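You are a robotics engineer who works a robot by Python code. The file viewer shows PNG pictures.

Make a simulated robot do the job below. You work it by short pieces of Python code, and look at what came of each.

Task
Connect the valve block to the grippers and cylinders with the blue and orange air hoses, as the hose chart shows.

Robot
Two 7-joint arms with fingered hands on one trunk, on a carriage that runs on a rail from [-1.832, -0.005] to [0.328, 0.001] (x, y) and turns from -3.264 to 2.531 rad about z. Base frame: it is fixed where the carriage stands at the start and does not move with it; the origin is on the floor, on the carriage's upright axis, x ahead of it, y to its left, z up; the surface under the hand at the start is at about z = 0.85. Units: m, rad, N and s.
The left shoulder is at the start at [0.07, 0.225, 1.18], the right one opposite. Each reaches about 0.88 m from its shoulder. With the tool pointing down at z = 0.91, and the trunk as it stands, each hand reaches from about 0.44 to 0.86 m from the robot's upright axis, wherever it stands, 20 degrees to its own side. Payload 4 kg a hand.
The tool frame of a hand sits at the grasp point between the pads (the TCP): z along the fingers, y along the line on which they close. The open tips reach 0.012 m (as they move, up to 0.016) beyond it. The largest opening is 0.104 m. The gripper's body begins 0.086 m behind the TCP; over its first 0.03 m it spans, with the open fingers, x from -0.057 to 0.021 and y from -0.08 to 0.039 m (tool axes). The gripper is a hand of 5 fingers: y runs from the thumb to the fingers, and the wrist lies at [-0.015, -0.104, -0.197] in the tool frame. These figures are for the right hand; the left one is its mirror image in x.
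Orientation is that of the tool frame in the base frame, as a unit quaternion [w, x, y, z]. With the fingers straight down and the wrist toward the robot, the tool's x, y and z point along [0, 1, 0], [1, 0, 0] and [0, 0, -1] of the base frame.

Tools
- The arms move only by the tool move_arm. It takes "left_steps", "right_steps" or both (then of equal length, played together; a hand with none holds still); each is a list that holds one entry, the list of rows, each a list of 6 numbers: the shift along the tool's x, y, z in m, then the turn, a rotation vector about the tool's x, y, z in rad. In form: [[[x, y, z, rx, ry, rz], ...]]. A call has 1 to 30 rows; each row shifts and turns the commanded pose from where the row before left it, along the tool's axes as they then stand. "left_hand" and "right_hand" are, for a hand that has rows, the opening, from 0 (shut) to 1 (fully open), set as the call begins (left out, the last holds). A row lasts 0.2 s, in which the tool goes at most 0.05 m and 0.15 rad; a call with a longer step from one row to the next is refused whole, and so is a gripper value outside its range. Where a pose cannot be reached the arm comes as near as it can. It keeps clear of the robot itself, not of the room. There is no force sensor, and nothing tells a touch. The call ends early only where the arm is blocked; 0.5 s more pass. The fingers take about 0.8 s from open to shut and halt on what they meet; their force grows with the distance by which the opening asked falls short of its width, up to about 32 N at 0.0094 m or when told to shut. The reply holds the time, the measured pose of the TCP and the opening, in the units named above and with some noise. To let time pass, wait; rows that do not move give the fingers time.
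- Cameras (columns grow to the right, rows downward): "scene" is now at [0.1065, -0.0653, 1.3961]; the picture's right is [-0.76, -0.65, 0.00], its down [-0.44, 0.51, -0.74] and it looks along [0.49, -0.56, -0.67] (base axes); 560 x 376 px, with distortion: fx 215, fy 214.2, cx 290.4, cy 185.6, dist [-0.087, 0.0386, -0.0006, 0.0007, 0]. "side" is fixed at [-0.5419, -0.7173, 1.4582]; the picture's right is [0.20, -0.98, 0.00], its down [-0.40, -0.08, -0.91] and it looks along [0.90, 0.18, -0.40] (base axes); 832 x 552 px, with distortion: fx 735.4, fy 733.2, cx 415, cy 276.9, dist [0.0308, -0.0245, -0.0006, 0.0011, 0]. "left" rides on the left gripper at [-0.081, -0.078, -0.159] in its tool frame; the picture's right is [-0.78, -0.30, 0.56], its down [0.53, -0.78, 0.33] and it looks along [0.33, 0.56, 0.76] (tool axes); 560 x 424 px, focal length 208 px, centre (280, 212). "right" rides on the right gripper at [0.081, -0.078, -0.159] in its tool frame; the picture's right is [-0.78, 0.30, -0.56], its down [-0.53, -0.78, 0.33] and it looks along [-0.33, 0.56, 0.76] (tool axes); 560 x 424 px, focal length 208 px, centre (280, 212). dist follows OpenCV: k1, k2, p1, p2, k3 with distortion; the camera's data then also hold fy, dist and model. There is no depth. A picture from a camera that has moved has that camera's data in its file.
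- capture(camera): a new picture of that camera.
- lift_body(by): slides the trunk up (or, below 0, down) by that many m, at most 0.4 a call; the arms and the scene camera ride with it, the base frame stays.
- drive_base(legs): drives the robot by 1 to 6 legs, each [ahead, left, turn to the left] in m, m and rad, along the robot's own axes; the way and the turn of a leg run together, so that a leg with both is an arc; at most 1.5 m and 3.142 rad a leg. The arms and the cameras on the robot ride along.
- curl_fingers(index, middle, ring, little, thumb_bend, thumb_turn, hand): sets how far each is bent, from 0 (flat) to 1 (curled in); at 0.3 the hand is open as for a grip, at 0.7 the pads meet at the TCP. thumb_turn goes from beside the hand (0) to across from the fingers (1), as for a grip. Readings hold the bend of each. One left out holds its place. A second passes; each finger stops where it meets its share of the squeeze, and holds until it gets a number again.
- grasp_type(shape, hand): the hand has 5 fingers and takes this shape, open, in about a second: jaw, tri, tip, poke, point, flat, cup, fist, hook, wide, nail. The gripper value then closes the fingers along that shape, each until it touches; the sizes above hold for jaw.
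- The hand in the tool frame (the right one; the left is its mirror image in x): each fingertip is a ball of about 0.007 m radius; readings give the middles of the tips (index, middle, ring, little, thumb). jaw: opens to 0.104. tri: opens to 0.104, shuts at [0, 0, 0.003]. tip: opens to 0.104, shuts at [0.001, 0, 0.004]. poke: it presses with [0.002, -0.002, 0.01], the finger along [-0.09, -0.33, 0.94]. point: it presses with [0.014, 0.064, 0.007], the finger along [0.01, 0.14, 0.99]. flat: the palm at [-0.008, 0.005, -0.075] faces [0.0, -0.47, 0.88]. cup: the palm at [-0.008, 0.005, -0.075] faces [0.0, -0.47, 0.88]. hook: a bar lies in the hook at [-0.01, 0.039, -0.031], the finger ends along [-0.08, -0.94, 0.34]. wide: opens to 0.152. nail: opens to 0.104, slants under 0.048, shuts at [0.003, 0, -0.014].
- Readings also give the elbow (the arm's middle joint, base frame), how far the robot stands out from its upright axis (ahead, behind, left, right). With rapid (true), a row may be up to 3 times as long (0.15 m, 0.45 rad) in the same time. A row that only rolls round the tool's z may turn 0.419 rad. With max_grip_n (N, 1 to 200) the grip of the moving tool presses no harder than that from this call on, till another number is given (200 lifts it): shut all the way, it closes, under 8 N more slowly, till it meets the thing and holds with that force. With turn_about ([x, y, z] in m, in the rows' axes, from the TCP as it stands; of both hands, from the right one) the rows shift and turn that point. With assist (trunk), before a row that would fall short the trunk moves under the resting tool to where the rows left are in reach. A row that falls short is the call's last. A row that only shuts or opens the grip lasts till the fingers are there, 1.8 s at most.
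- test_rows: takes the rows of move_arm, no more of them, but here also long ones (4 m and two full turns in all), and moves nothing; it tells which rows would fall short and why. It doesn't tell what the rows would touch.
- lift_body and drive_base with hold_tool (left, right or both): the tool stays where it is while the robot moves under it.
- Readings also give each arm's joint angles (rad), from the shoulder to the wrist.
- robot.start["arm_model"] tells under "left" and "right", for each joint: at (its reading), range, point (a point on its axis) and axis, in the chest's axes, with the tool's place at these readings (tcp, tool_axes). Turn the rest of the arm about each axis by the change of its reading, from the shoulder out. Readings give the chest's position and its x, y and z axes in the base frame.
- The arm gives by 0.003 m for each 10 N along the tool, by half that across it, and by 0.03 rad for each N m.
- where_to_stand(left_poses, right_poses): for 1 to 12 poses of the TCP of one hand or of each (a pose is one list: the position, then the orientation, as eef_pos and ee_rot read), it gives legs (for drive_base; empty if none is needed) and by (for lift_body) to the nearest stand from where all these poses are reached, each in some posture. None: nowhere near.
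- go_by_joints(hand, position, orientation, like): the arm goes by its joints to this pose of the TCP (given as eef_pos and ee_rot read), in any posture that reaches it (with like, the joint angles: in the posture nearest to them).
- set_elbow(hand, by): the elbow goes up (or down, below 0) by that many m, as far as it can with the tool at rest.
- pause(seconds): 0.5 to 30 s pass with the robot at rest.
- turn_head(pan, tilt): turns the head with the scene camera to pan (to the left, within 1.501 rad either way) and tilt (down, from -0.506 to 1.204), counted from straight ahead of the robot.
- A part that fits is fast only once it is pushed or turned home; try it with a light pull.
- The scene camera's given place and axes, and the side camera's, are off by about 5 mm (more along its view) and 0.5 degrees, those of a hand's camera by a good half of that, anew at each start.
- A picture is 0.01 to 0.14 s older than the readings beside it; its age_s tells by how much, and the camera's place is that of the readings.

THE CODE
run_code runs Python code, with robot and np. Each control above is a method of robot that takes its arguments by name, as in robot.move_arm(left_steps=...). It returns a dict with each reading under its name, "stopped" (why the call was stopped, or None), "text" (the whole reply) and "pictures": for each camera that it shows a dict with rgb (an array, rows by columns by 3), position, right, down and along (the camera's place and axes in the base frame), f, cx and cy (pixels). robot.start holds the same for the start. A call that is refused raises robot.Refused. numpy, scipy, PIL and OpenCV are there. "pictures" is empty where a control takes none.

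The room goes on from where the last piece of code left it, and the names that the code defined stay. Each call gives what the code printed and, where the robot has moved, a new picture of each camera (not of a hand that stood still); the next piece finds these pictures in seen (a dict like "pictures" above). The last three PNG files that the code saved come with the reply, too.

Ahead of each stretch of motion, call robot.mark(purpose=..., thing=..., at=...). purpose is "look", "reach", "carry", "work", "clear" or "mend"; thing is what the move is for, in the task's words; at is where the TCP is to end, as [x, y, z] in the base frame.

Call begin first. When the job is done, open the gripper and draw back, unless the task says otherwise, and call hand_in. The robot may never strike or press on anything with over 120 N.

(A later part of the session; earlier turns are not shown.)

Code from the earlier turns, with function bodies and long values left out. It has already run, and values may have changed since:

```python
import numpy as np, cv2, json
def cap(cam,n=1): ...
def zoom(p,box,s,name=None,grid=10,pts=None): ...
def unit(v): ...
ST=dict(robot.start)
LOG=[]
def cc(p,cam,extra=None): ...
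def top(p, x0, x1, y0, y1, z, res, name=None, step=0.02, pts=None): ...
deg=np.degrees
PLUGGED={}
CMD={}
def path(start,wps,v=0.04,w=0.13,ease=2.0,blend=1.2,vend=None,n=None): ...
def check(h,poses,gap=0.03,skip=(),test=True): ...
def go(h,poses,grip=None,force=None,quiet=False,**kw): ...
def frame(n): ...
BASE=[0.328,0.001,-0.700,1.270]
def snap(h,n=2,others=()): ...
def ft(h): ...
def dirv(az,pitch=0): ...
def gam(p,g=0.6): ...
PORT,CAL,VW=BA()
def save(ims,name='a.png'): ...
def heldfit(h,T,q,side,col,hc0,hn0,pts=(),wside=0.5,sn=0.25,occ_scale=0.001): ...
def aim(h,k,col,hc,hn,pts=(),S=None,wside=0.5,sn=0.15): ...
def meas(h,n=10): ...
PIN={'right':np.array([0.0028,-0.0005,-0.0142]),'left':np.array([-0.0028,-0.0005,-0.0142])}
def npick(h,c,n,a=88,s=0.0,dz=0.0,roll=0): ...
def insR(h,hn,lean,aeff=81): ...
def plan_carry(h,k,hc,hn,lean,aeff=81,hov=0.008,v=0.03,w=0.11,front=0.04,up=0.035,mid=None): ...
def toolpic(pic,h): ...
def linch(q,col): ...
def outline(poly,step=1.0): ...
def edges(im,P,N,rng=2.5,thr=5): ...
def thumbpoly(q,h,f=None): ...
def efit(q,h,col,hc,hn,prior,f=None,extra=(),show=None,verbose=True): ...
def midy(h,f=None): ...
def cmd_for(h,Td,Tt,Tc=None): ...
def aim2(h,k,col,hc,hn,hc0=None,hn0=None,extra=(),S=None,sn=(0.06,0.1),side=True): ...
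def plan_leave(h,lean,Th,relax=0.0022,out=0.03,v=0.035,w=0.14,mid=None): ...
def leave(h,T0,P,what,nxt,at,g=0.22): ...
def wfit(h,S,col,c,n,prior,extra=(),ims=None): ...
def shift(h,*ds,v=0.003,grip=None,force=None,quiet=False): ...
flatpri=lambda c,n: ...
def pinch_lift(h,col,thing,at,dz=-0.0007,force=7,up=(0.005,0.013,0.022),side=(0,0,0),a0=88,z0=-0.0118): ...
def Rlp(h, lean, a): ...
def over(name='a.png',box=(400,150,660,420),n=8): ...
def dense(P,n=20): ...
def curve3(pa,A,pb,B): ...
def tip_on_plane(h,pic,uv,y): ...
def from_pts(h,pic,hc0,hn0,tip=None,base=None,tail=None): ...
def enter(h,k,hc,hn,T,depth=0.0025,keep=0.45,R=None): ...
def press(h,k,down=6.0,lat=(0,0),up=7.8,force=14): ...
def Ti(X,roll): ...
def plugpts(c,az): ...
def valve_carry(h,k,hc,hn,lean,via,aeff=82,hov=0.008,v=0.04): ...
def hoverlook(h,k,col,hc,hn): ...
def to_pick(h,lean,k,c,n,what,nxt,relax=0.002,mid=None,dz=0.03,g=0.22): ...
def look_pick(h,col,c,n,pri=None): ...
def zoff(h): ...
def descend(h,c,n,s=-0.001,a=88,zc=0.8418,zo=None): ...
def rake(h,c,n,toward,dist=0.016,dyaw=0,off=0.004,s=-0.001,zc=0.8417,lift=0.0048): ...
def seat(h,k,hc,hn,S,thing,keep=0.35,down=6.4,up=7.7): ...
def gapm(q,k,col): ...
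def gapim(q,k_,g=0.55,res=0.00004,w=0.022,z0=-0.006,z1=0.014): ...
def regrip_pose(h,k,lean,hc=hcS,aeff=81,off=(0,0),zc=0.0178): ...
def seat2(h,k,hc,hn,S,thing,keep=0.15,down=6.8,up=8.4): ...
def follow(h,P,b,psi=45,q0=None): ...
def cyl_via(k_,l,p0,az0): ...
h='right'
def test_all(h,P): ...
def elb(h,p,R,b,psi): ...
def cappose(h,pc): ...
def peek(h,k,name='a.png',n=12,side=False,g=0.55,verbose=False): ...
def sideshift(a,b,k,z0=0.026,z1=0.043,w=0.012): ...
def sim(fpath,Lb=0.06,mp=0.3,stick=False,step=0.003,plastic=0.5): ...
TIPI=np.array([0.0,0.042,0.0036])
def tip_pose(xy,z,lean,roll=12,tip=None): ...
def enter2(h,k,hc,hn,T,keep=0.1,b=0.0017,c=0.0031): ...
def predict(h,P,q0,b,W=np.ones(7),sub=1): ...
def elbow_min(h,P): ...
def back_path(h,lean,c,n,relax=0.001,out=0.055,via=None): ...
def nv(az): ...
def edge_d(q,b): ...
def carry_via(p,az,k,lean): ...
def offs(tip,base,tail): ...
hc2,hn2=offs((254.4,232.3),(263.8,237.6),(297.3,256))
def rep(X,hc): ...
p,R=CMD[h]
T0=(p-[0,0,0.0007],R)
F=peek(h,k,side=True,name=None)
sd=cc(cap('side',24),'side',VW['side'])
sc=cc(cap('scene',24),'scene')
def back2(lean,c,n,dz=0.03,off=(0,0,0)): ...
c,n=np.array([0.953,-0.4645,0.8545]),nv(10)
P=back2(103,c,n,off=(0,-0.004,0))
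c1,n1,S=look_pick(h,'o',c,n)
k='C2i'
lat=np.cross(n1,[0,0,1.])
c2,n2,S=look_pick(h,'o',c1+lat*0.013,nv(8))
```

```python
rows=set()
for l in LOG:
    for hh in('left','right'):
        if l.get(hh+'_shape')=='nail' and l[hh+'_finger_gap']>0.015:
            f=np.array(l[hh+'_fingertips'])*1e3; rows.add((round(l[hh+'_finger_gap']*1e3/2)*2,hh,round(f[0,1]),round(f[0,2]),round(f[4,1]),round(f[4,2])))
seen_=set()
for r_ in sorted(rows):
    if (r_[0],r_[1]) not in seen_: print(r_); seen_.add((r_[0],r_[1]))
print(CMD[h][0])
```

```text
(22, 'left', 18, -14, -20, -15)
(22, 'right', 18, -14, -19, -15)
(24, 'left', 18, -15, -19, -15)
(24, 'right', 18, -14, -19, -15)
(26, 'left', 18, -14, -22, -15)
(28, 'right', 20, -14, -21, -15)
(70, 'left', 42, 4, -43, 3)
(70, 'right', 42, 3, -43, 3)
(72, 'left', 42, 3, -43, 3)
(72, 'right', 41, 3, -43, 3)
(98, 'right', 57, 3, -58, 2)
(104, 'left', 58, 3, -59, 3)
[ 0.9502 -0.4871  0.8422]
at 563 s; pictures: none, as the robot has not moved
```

```python
robot.mark(purpose='mend',thing='blue hose lying against the orange plug',at=[0.951,-0.472,0.848])
p,R=CMD[h]; ty=-R[:,1]; ty=unit(np.r_[ty[:2],0]); nx=unit(np.r_[R[:2,0],0])
A_=p+ty*0.014+nx*0.003+[0,0,0.0008]
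go(h,path(CMD[h],[(A_,R,0.004)],ease=1),grip=0.31)
go(h,[(A_+[0,0,0.004],R),(A_+[0,0,0.010]-ty*0.002,R)]); ft(h)
c2,n2,S=look_pick(h,'o',c2,n2); print(zoff(h))
```

```text
t=564.6 right at [ 0.9509 -0.4739  0.8454] meas-cmd [-0.1062 -1.091   2.4188] [ 0.2  -0.17  0.1 ] fk-cmd [0.9 0.5 3.4] gap 0.0333 q [0.452, 0.251, 0.567, 1.351, -0.571, -1.477, 0.984] elbow [0.6223, -0.2572, 0.9693] chest z 1.2566
t=565.5 right at [ 0.9518 -0.4732  0.8524] meas-cmd [ 0.4861  1.5851 -0.5812] [ 0.2  -0.17  0.21] fk-cmd [ 0.6  2.9 -2.4] gap 0.0323 q [0.459, 0.253, 0.565, 1.361, -0.572, -1.492, 0.974] elbow [0.6269, -0.2552, 0.9684] chest z 1.2549
 tips idx [  1.9  23.2 -12.9] mid [ -7.9  -3.8 -47.3] thumb [  1.7 -25.1 -14.4] bend [0.7, 0.93, 0.95, 0.96, 0.48, 1.0]
plug [ 0.9541 -0.477   0.8542] az 12.7 pitch 0.1
plug [ 0.9542 -0.477   0.8542] az 12.5 pitch 0.2
-0.001477404187233633
at 566 s; pictures: scene, right, side, a.png
```

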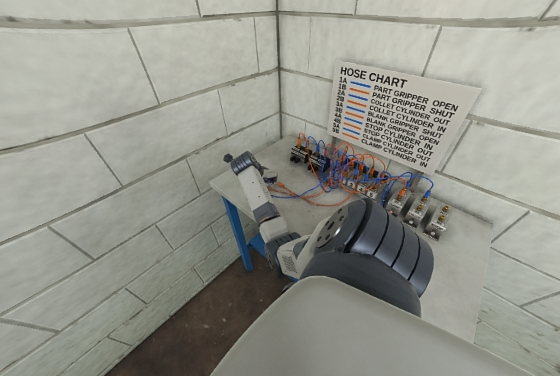

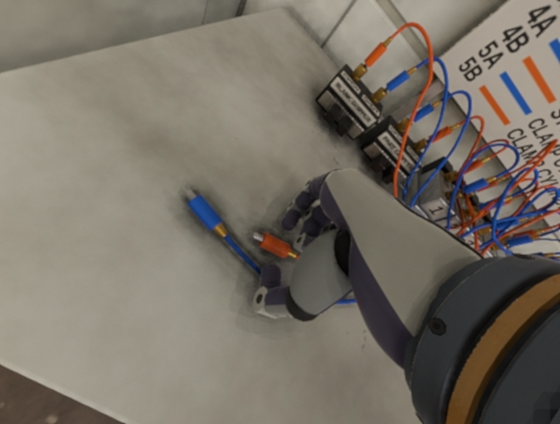

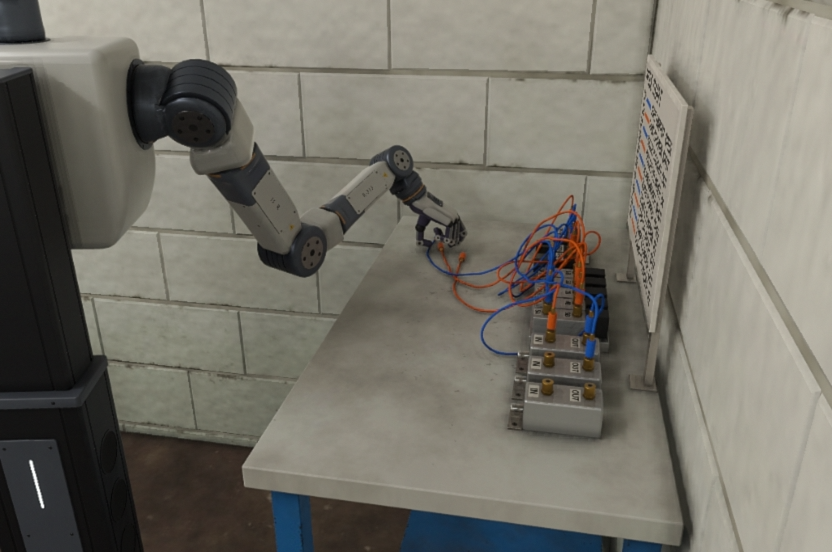

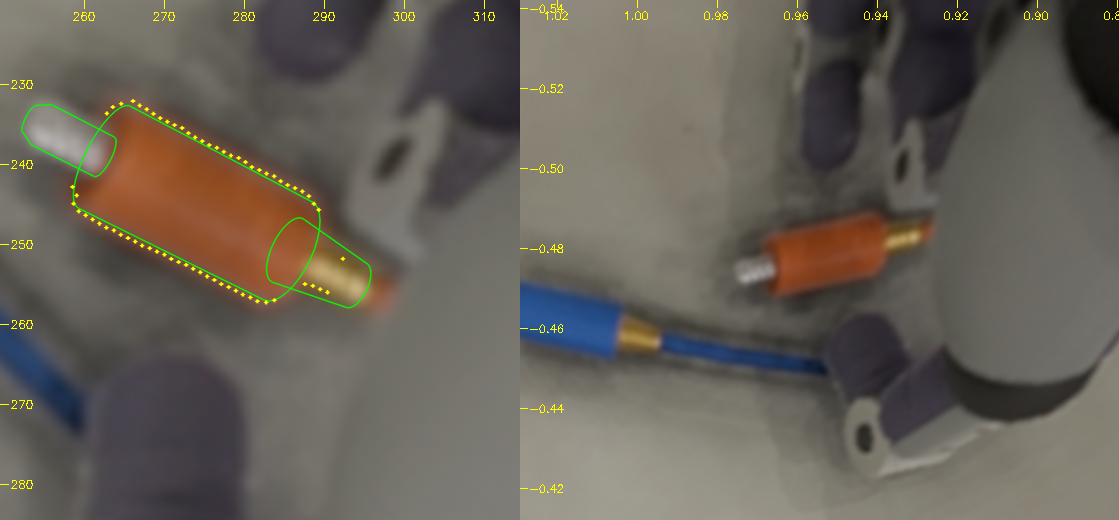

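```python
robot.mark(purpose='reach',thing='far plug of the orange 2B hose',at=[0.951,-0.479,0.842])
lat=np.cross(n2,[0,0,1.]); zo=zoff(h)
G=npick(h,c2+lat*0.0015,n2,88,s=-0.001,dz=0.002); G=(np.r_[G[0][:2],0.8414-0.5*zo],G[1])
go(h,path(CMD[h],[(G[0]+[0,0,0.009],G[1],0.003),(G[0],G[1],0.005)],v=0.014,ease=1),grip=0.22); ft(h)
if zoff(h)-zo<0.0032:
    hc0,hn0,HC,HN=pinch_lift(h,'o','orange hose plug (2B to COLLET CYLINDER IN)',(0.418,-0.739,0.951),dz=0,z0=-0.0118)
else:
    look_pick(h,'o',c2,n2)
```

```text
t=567.1 right at [ 0.9522 -0.4787  0.8431] meas-cmd [0.8336 0.9631 0.9613] [ 0.13 -0.06  0.01] fk-cmd [-0.1  1.7  0.4] gap 0.0239 q [0.433, 0.264, 0.574, 1.358, -0.529, -1.443, 0.929] elbow [0.6208, -0.262, 0.9657] chest z 1.255
 tips idx [  3.4  19.1 -14. ] mid [ -7.9  -3.8 -47.3] thumb [  1.8 -20.2 -15.8] bend [0.72, 0.93, 0.95, 0.96, 0.5, 1.0]
t=569.1 right at [ 0.9523 -0.4791  0.8432] meas-cmd [0.9336 0.5631 1.0613] [ 0.03 -0.19  0.01] fk-cmd [0.1 1.6 0.3] gap 0.0072 q [0.433, 0.264, 0.574, 1.358, -0.529, -1.442, 0.929] elbow [0.6184, -0.2629, 0.9683] chest z 1.2549
 tips idx [  4.1   9.7 -13.8] mid [ -7.8  -4.  -57. ] thumb [  3.2 -13.  -15. ] bend [0.75, 0.99, 1.0, 1.0, 0.5, 1.0]
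 in hand mm [  5.9  -1.1 -11.7] n [ 1.    -0.001  0.028] a 88.4 tip [ 28.4  -1.2 -11. ] fat [ 0.22 -0.87] pts 48 5 rms 0.17
t=570.2 right at [ 0.9524 -0.4787  0.8635] meas-cmd [ 1.0336  0.9631 -0.6387] [ 0.01  0.04 -0.1 ] fk-cmd [-0.2  1.9 -1.7] gap 0.0066 q [0.449, 0.269, 0.572, 1.4, -0.531, -1.494, 0.897] elbow [0.6251, -0.2615, 0.9685] chest z 1.2549
 tips idx [  3.2   8.3 -14.2] mid [ -7.7  -2.1 -58.7] thumb [  1.4 -12.7 -15. ] bend [0.75, 1.0, 1.0, 1.0, 0.5, 1.0]
 in hand mm [  5.9  -1.2 -11. ] n [ 1.    -0.031 -0.001] a 90.1 tip [ 28.4  -1.9 -11.1] fat [ 0.1  -0.87] pts 49 4 rms 0.16
at 570 s; pictures: scene, right, side, a.png
```

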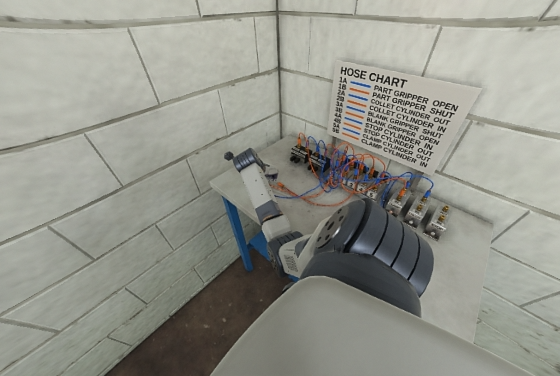

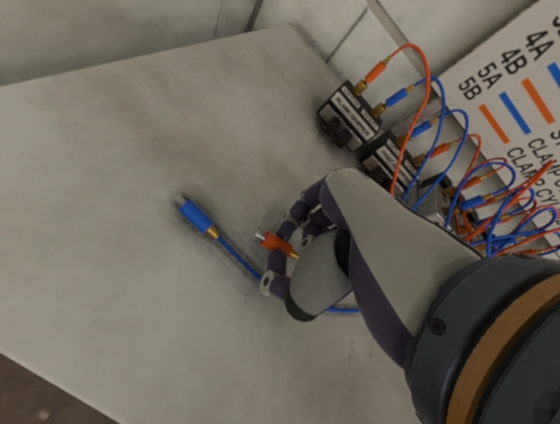

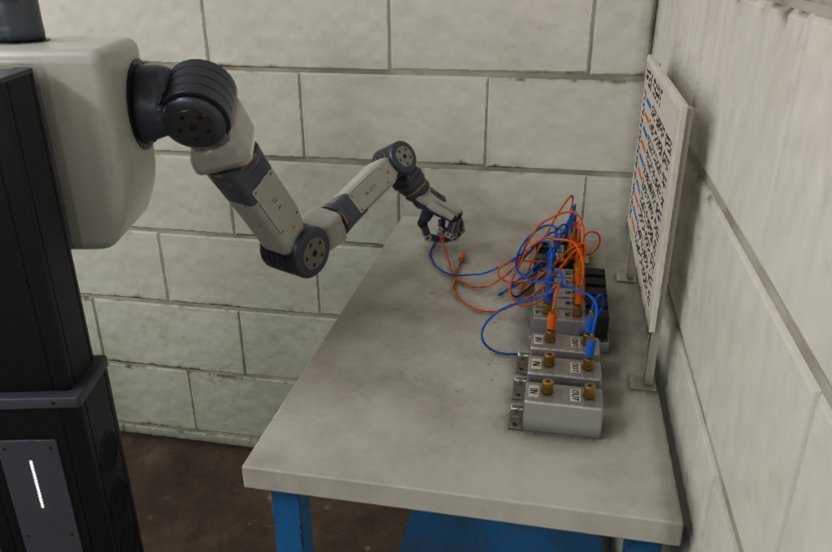

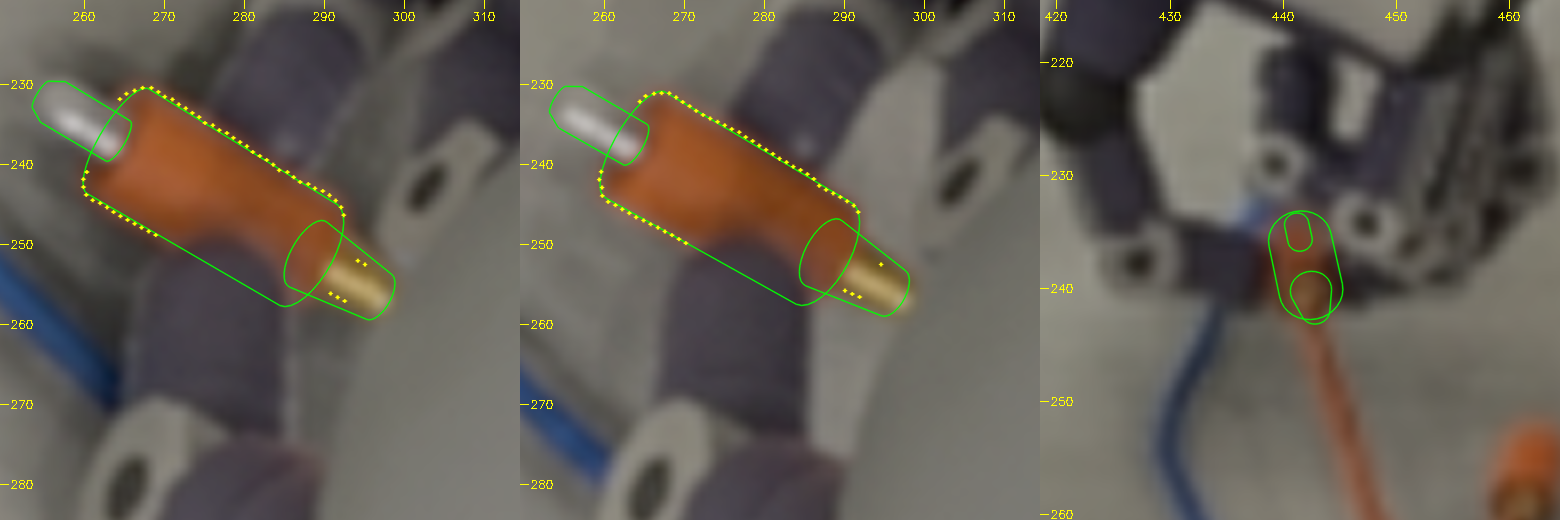

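```python
HN=unit(HN*np.array([1,0.6,1])); p=CMD[h][0]; lean=103
via=[(np.array([p[0]-0.03,p[1]-0.005,0.935]),Rlp(h,28,4)),(np.array([0.83,-0.515,1.0]),Rlp(h,58,7)),(np.array([0.72,-0.54,1.025]),Rlp(h,84,13)),(np.array([0.58,-0.585,1.04]),Rlp(h,100,32)),(np.array([PORT[k][0]+0.02,-0.645,1.04]),Rlp(h,lean,62))]
P=valve_carry(h,k,HC,HN,lean,via,aeff=81,v=0.045); elbow_min(h,P)
for W_ in (np.ones(7),):
    o=predict(h,P,ST[h+'_joint angles'],BASE,W_); print([(x[1].round(2).tolist()) for x in o[::2]])
```

```text
seat [(0.0109, 'table', 'cam'), (0.0268, 'C3i', 'thumb'), (0.0301, 'C1i', 'index'), (0.0325, 'C2', 'index')]
30 rows; clearance [((0.0249, 'table', 'cam'), 29), ((0.0265, 'table', 'cam'), 28), ((0.0297, 'table', 'thumb'), 0)]
every row is in reach
right fingertips at the last pose, as now bent (base frame): [[0.426, -0.723, 0.95], [0.405, -0.683, 0.968], [0.401, -0.68, 0.986], [0.399, -0.678, 0.998], [0.404, -0.726, 0.951]]
elbow [(np.float64(0.928), 25, [0.38, -0.27], 'none', 0, 'end psi', 6, 'q7', np.float64(-2.71)), (np.float64(0.925), 24, [0.41, -0.28], 'none', 0, 'end psi', -2, 'q7', np.float64(-2.73))]
[[0.62, -0.27, 0.97], [0.61, -0.29, 0.97], [0.59, -0.31, 0.97], [0.56, -0.34, 0.96], [0.54, -0.36, 0.97], [0.5, -0.37, 0.96], [0.47, -0.38, 0.96], [0.42, -0.36, 0.96], [0.37, -0.34, 0.95], [0.35, -0.3, 0.95], [0.34, -0.27, 0.94], [0.35, -0.26, 0.93], [0.37, -0.26, 0.93], [0.38, -0.27, 0.93], [0.39, -0.28, 0.93]]
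at 570 s; pictures: scene, side
```

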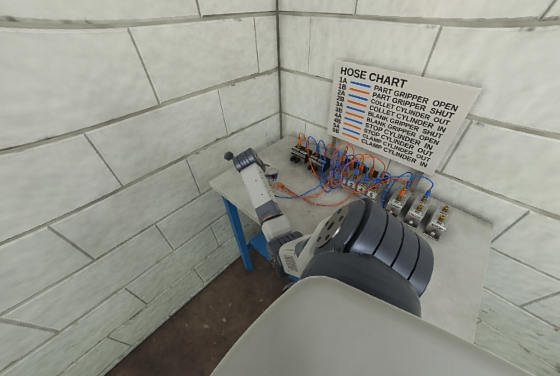

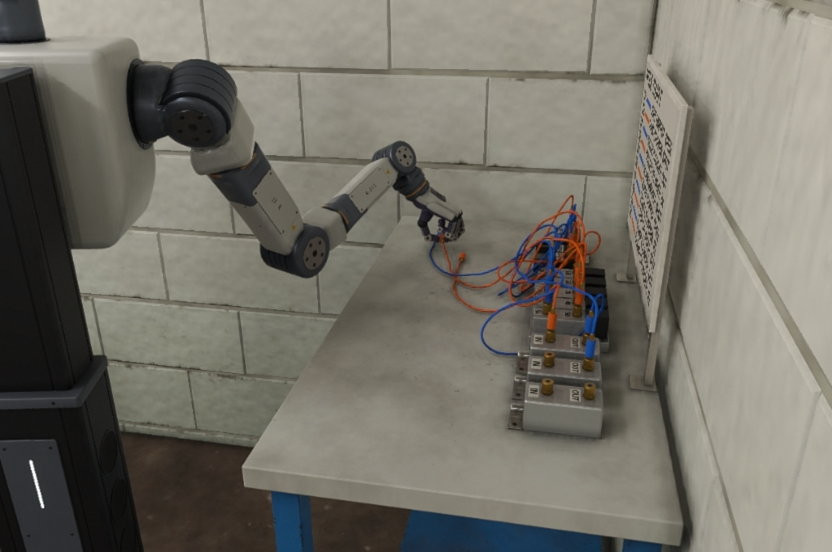

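```python
i1=next(i for i,T in enumerate(P) if T[0][0]<0.66); print(i1,P[i1][0])
go(h,P[:i1+1],grip=0,force=8)
def look3(name='a.png',hb=(120,40,340,330),sb=(420,190,620,350)):
    S=snap(h,12); sd=cc(cap('side',12),'side',VW['side']); sc=cc(cap('scene',12),'scene')
    save([zoom(gam(S[h],.8),hb,3,grid=20),zoom(gam(sd,.8),sb,5,grid=20),zoom(gam(sc,.8),(250,130,400,225),5,grid=20)],name); return S,sd,sc
_=look3(); elbow_min(h,P[i1+1:])
```

```text
14 [ 0.6485 -0.563   1.0327]
t=573.9 right at [ 0.6505 -0.5629  1.0313] meas-cmd [ 2.0211  0.0889 -1.363 ] [-0.05 -0.1   0.21] fk-cmd [ 1.8 -0.3 -1. ] gap 0.0064 q [-0.422, 0.414, 1.456, 2.258, 0.876, -1.709, -0.677] elbow [0.3621, -0.3779, 0.9799] chest z 1.2569
elbow [(np.float64(0.934), 11, [0.35, -0.26], 'none', 0, 'end psi', 14, 'q7', np.float64(-2.71)), (np.float64(0.944), 13, [0.32, -0.26], 'none', 0, 'end psi', 24, 'q7', np.float64(-2.71))]
at 574 s; pictures: scene, right, side
```

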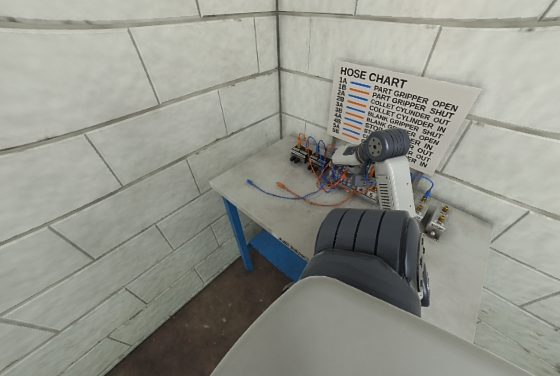

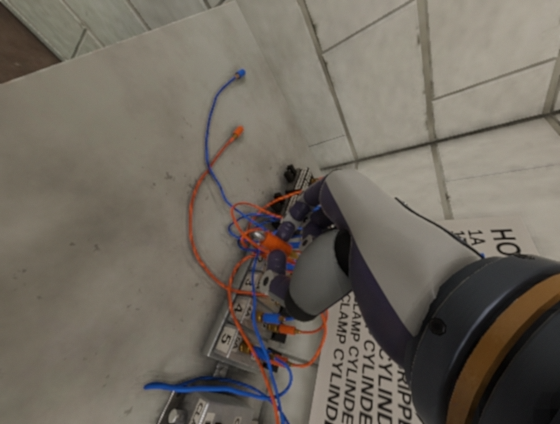

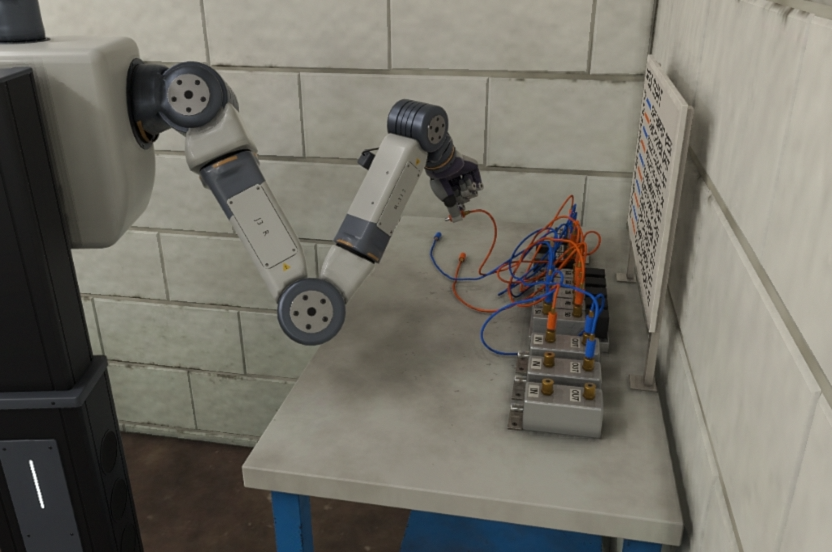

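View /workdir/runs/start0/a.png

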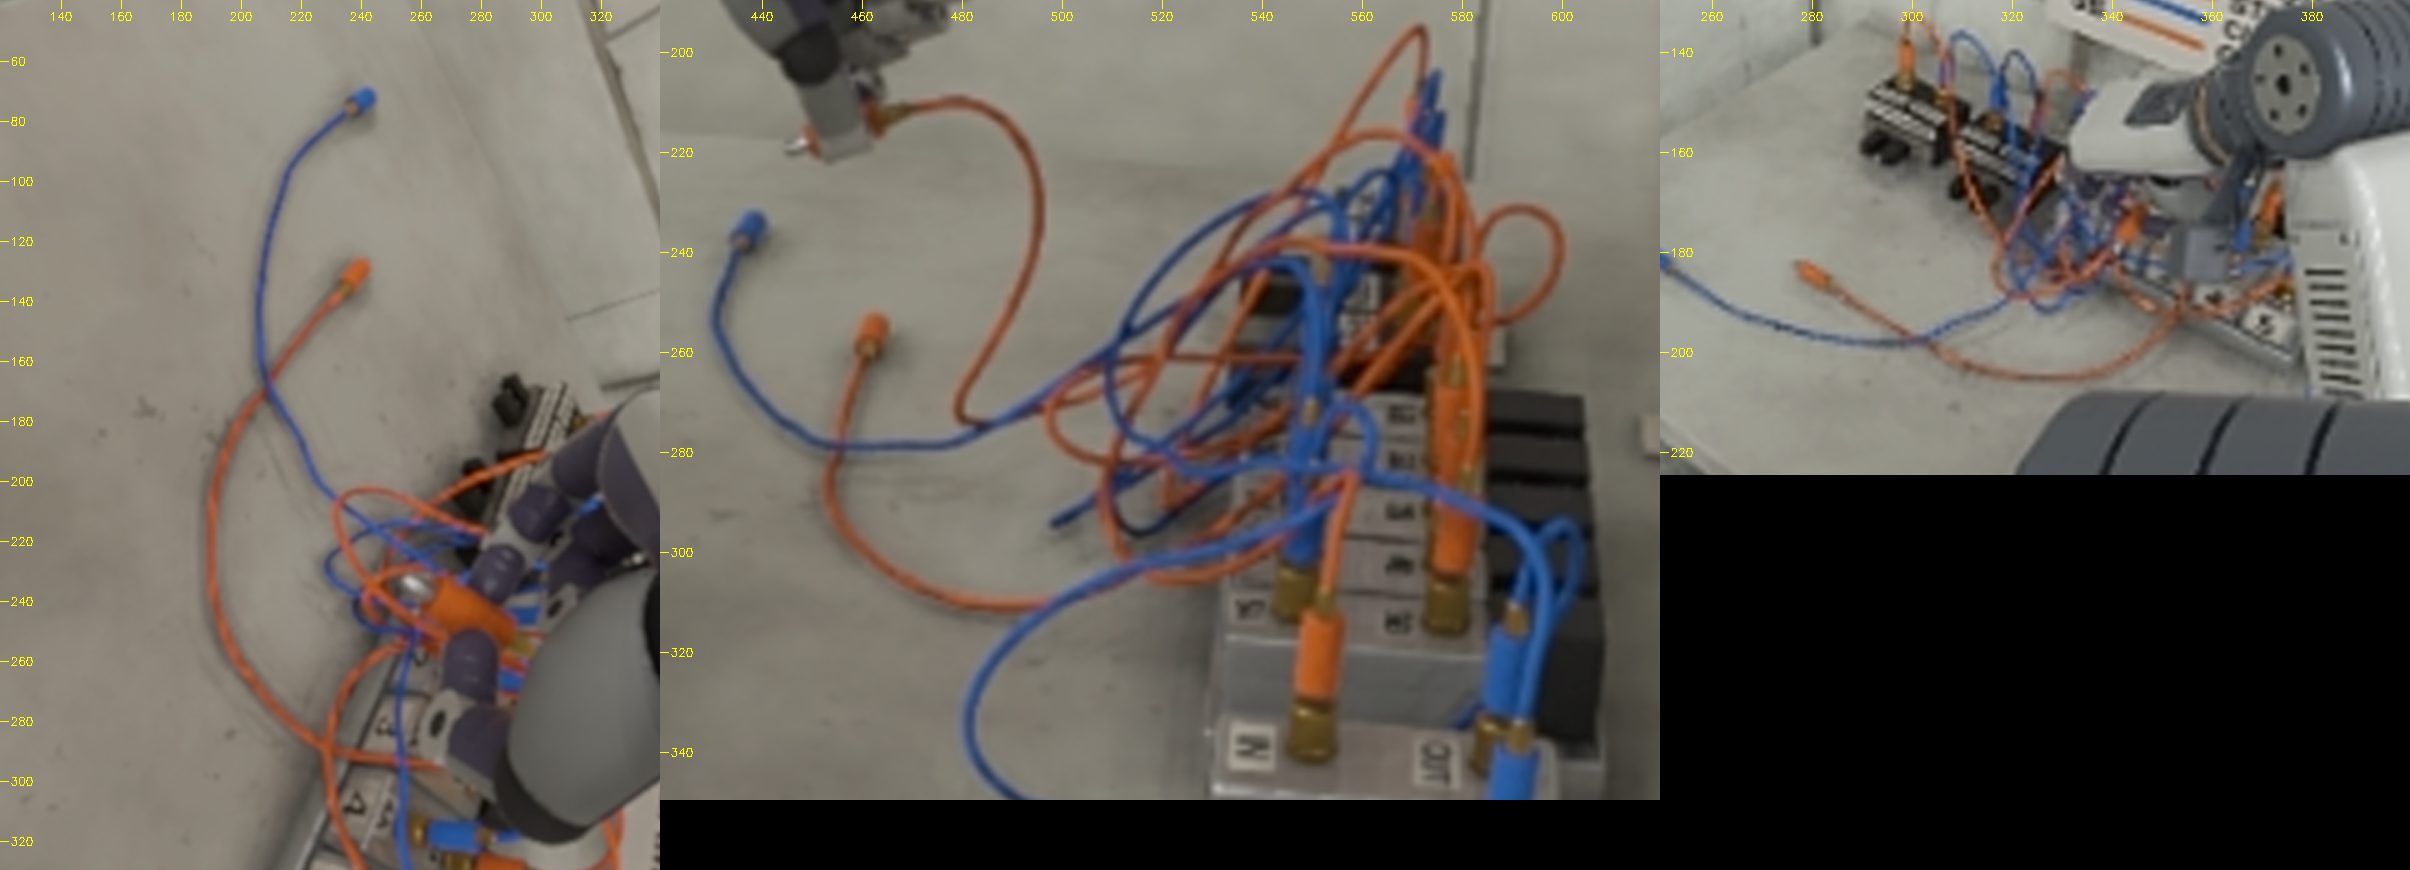

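```python
i2=next(i for i,T in enumerate(P) if T[0][0]<0.45); print(i2,P[i2][0])
go(h,P[i1+1:i2+1],grip=0,force=9)
S=snap(h,12); sd=cc(cap('side',12),'side',VW['side']); sc=cc(cap('scene',16),'scene')
save([zoom(gam(S[h],.8),(170,20,390,330),3,grid=20),zoom(gam(sc,.8),(280,130,430,225),10,grid=20)],'b.png')
```

```text
21 [ 0.4382 -0.6487  1.035 ]
t=576.8 right at [ 0.4393 -0.647   1.0322] meas-cmd [ 1.1082  1.6914 -2.8269] [-0.01  0.14 -0.14] fk-cmd [ 2.9  1.3 -2.6] gap 0.0059 q [-0.438, -0.03, 2.066, 2.119, 1.351, -1.34, -1.941] elbow [0.3022, -0.2441, 0.9516] chest z 1.255
at 577 s; pictures: scene, right, side
```

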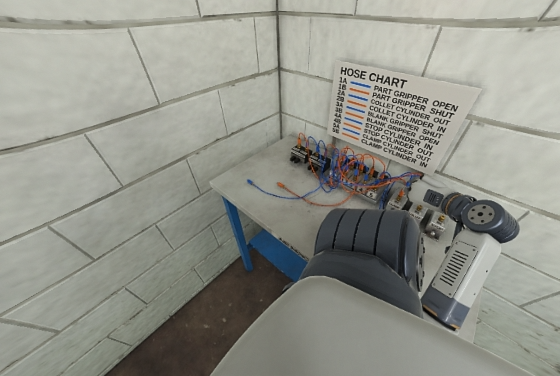

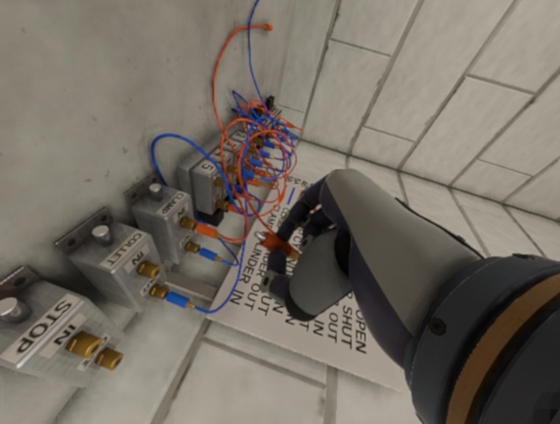

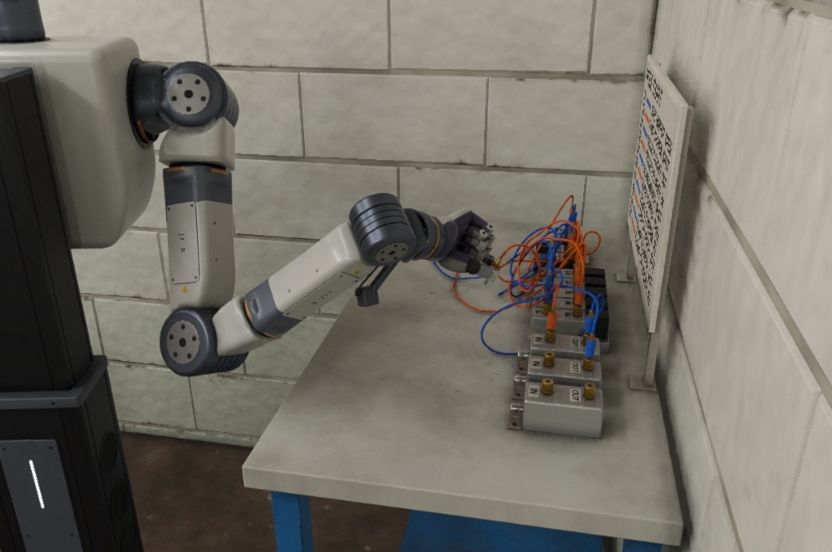

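View /workdir/runs/start0/b.png

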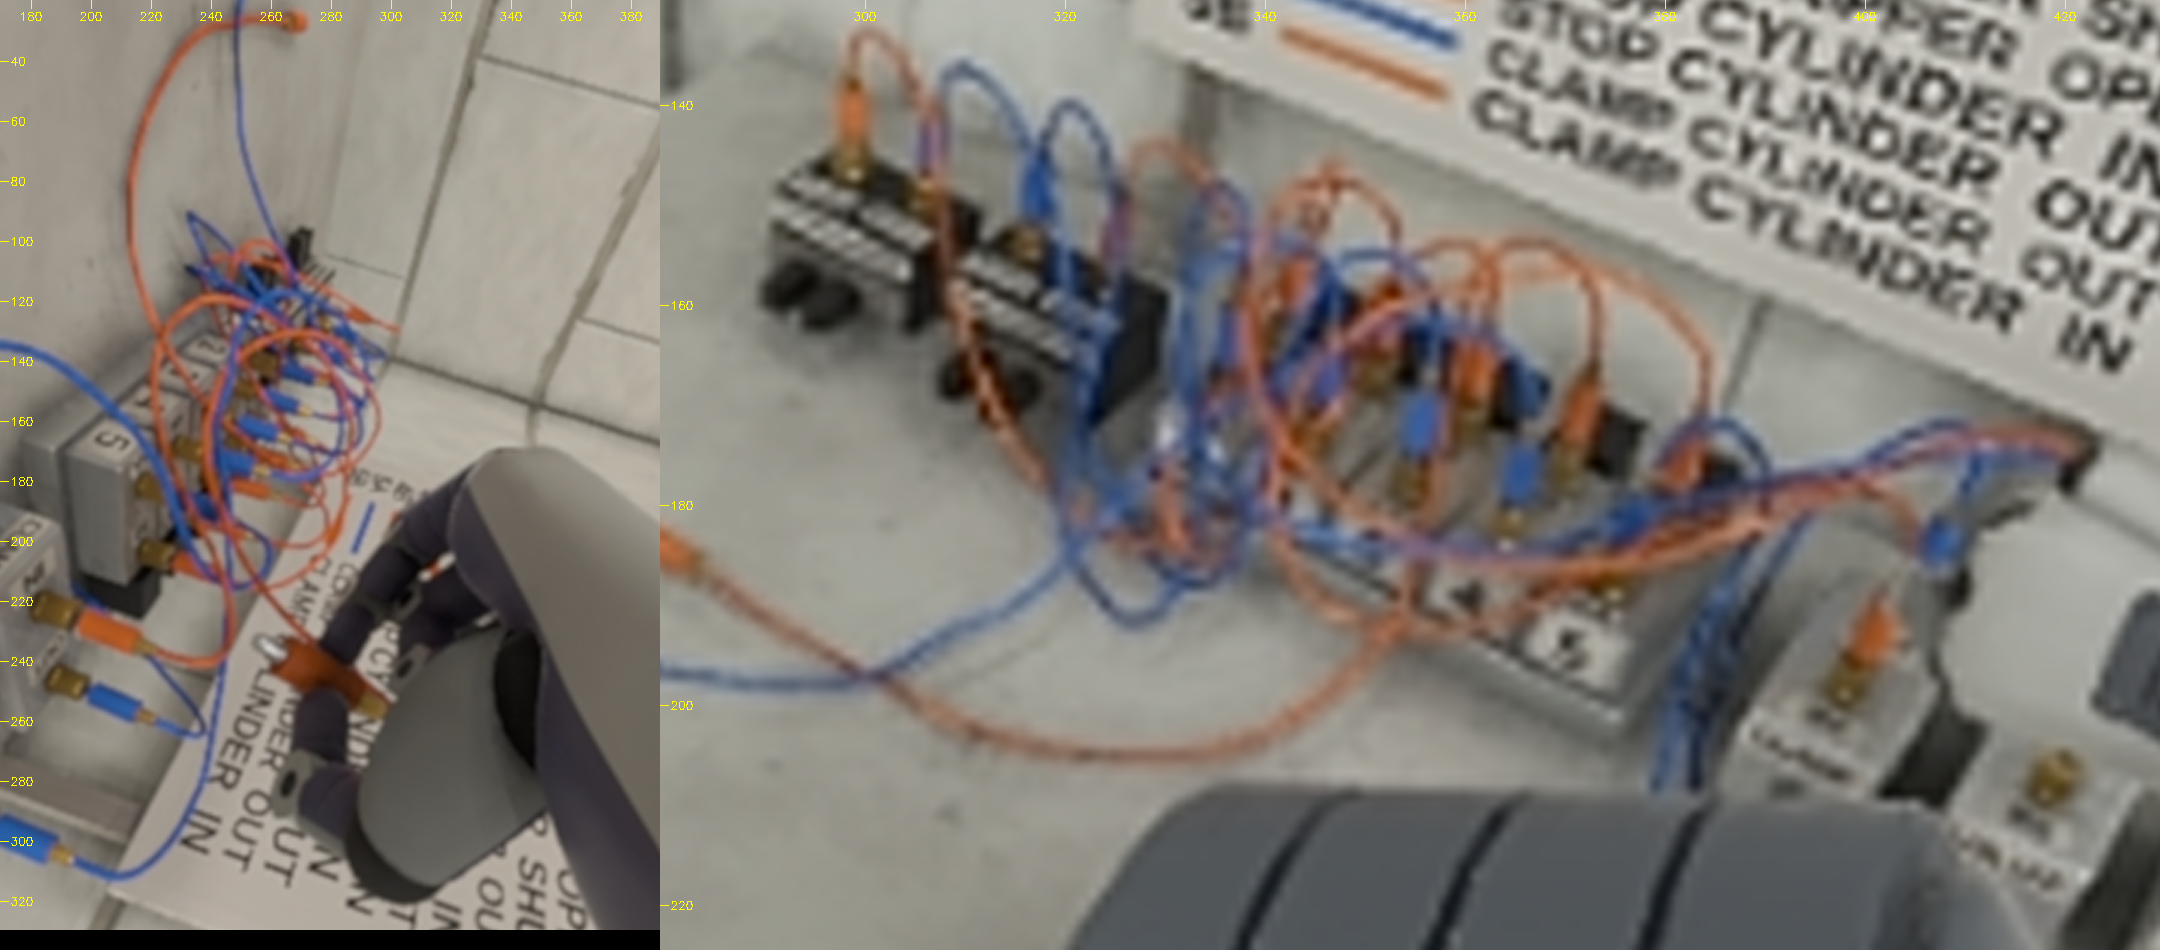

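```python
go(h,P[i2+1:],grip=0,force=9)
S=hoverlook(h,k,'o',HC,HN); print(zoff(h))
```

```text
t=579.4 right at [ 0.4212 -0.7376  0.9504] meas-cmd [ 2.4316  1.3577 -1.4785] [0.39 0.14 0.05] fk-cmd [-0.6  0.5 -1.9] gap 0.0062 q [-0.26, 0.098, 2.133, 1.611, 1.511, -1.213, -2.702] elbow [0.3655, -0.2696, 0.9346] chest z 1.2551
handfix [ 0.9  1.9 -2.3] [ 0.01  0.35 -0.03] [('C1i', [-0.5, -0.0]), ('C1o', [0.1, -0.1]), ('C2i', [-0.3, -0.2]), ('C2o', [-0.3, -0.3]), ('C3i', [0.7, 0.2]), ('C3o', [0.2, 0.3])]
 in hand mm [  3.4  -1.1 -10.5] n [ 0.999 -0.023  0.038] a 87.8 tip [25.9 -1.6 -9.7] fat [-0.28 -0.86] pts 44 6 rms 0.3
 fit tip px [255.6 233.5]
-0.0016783442108063706
at 579 s; pictures: scene, right, side, a.png
```

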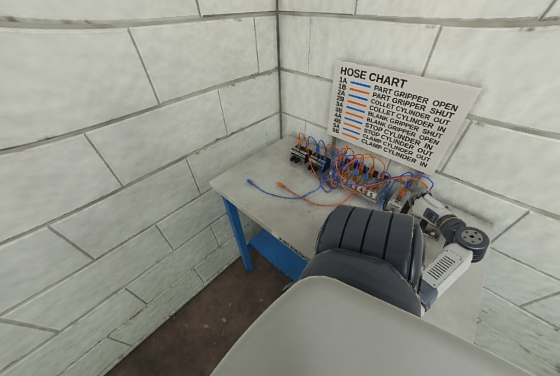

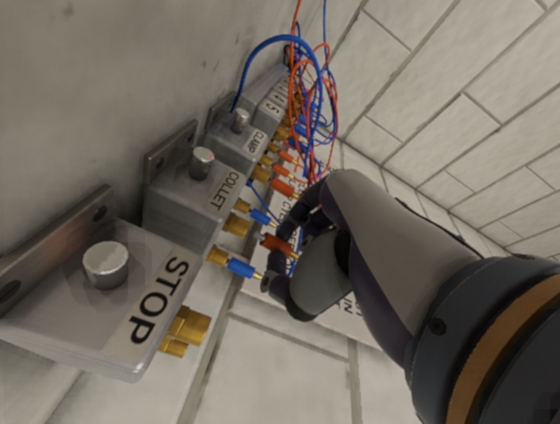

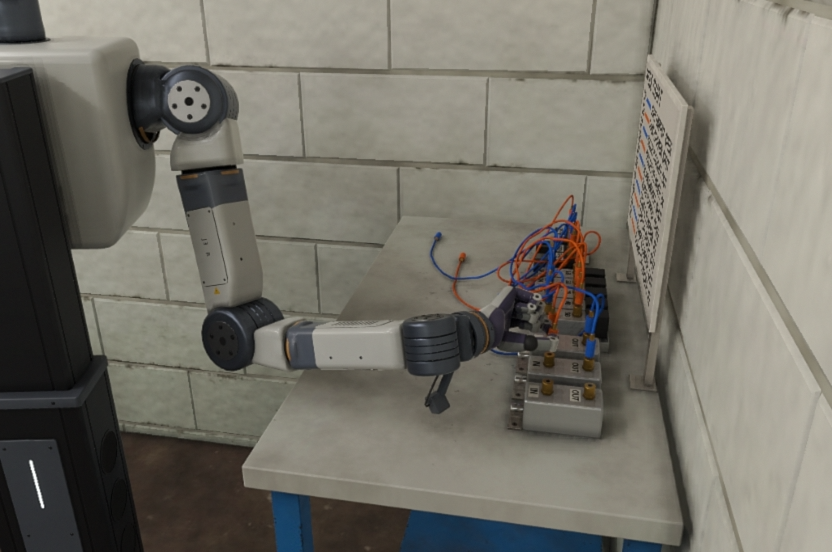

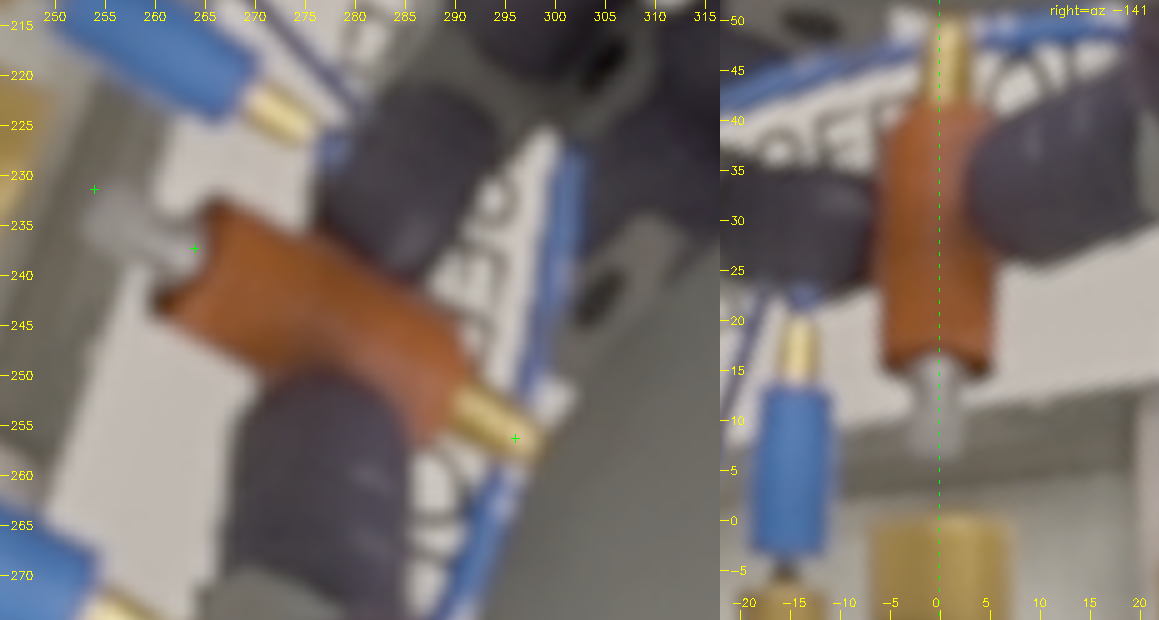

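```python
hc2,hn2=offs((254.0,233.2),(263.6,238.3),(297.2,256.5))
```

```text
in hand [  4.8  -1.2 -10.2] [ 0.997 -0.019  0.078] a 85.5 len err mm -0.5
tip-port [ 1.4 -0.8  6.5] n [-0.024  0.077 -0.997]
 by fit [1.1 0.1 8. ] [-0.037  0.115 -0.993]
at 579 s; pictures: c.png
```

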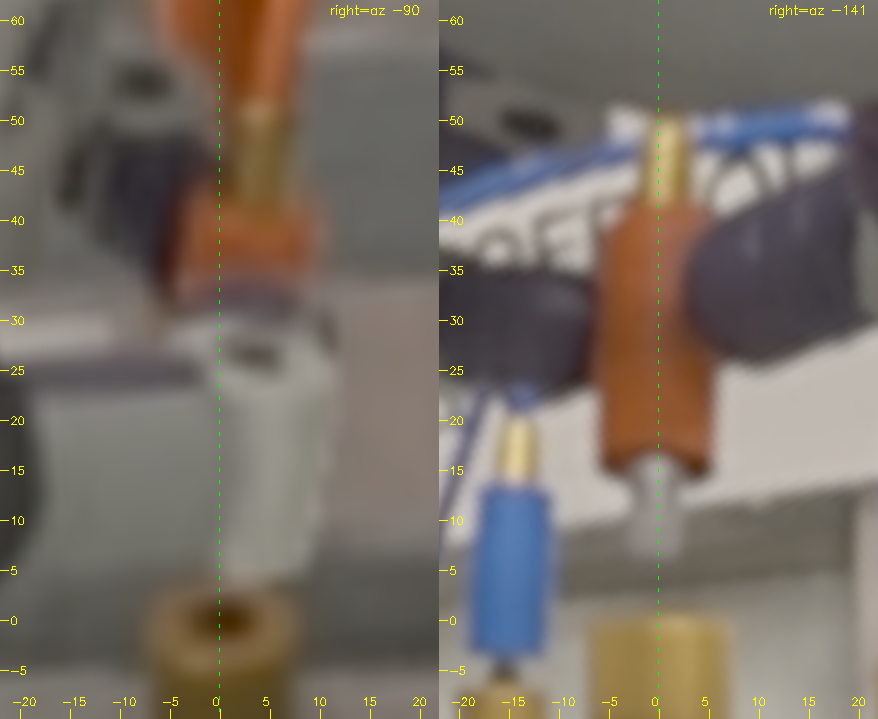

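```python
robot.mark(purpose='work',thing='orange hose plug into COLLET CYLINDER IN',at=[0.418,-0.737,0.934])
d0=(S['T'][0][2]-CMD[h][0][2])*1e3
shift(h,(-0.6,0.1,-4.3),(-0.6,0.1,-10.4),v=0.0035)
E=peek(h,k,side=True,name=None); rep(E,hc2); save(E['ims']+[gapim(E['q'],k)],'b.png')
if E['d'][2]-d0<1.8:
    shift(h,(-1.3,1.4,-0.8),(-2.1,1.2,-8.3),v=0.0025,grip=0,force=14)
    A=peek(h,k,side=True,name=None); rep(A,hc2)
```

```text
t=580.7 right at [ 0.4209 -0.7377  0.9419] meas-cmd [2.7316 1.1577 0.4215] [ 0.27  0.13 -0.06] fk-cmd [-0.5  0.5  0.2] gap 0.0062 q [-0.255, 0.096, 2.133, 1.587, 1.522, -1.211, -2.733] elbow [0.3667, -0.2699, 0.9358] chest z 1.2552
 (pose from capture) [2.8 3.3 1.1]
 handfix [ 1.   2.1 -0.2]
give 2.1 centre-port [ 1.4 -2.2 20.6]
at 581 s; pictures: scene, right, side, a.png, b.png
```

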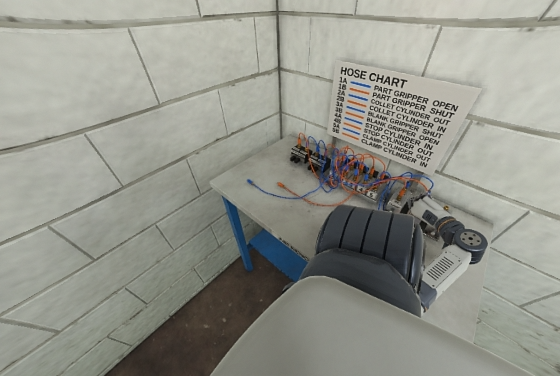

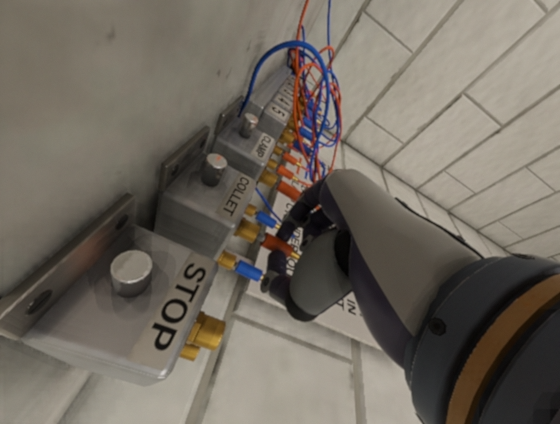

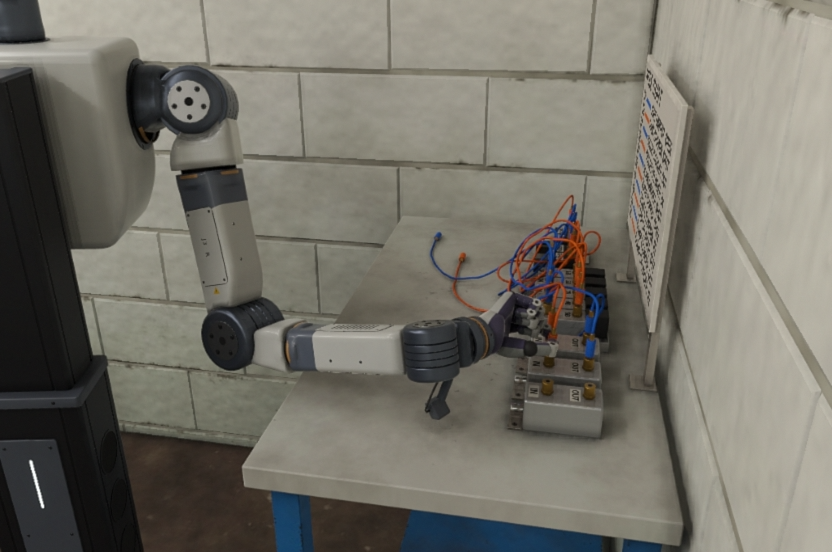

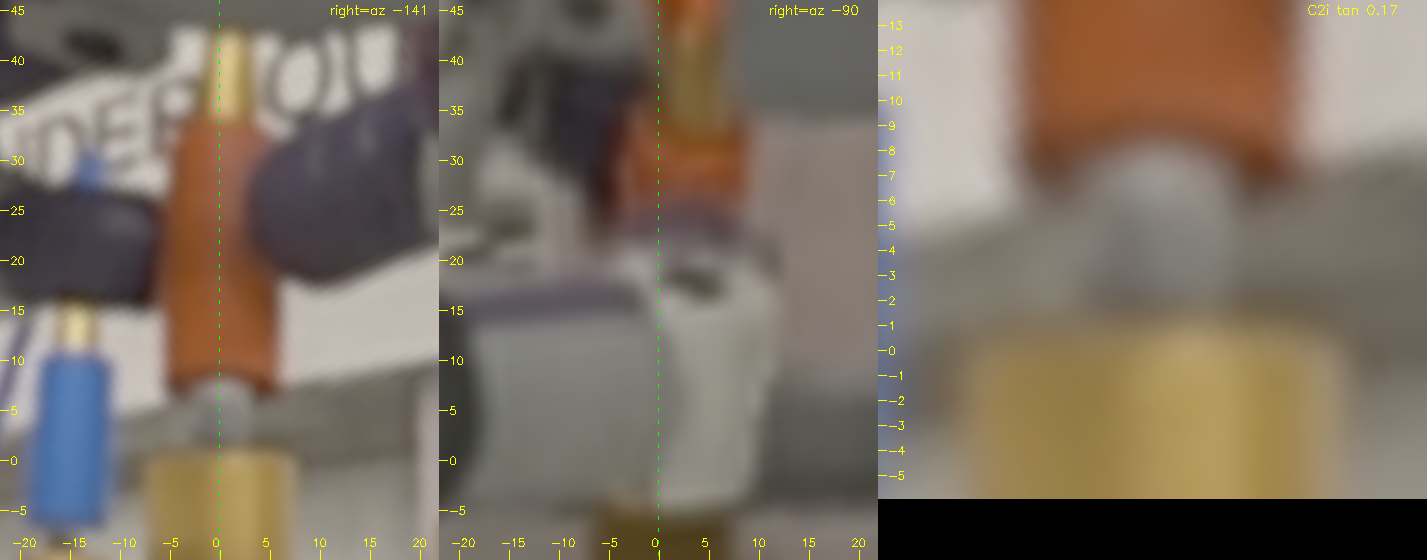

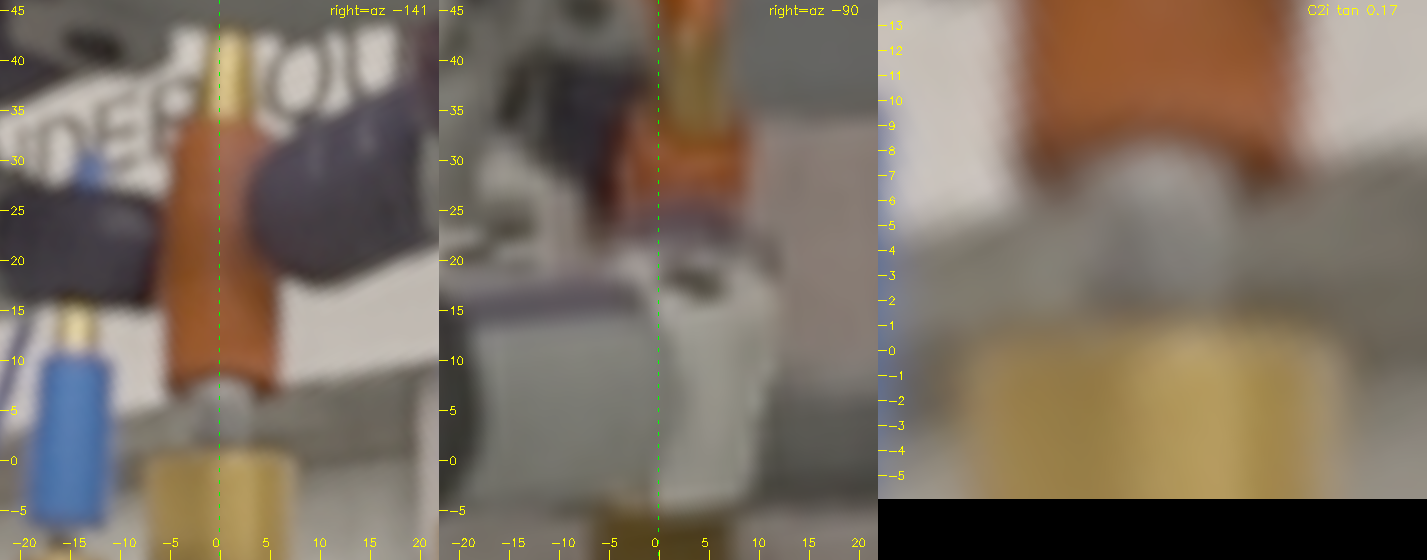

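```python
shift(h,(-1.0,1.6,-0.8),(-1.8,1.5,-7.9),v=0.0025,grip=0,force=14)
A=peek(h,k,side=True,name=None); rep(A,hc2)
```

```text
t=582.0 right at [ 0.4192 -0.7353  0.9377] meas-cmd [2.8316 2.0577 4.1215] [ 0.13 -0.07  0.1 ] fk-cmd [2.  2.4 2.6] gap 0.0054 q [-0.251, 0.091, 2.135, 1.574, 1.532, -1.211, -2.756] elbow [0.3672, -0.2711, 0.9306] chest z 1.2546
 handfix [2.1 2.6 2.9]
give 5.2 centre-port [ 0.7 -0.2 15.9]
at 582 s; pictures: scene, right, side, a.png
```

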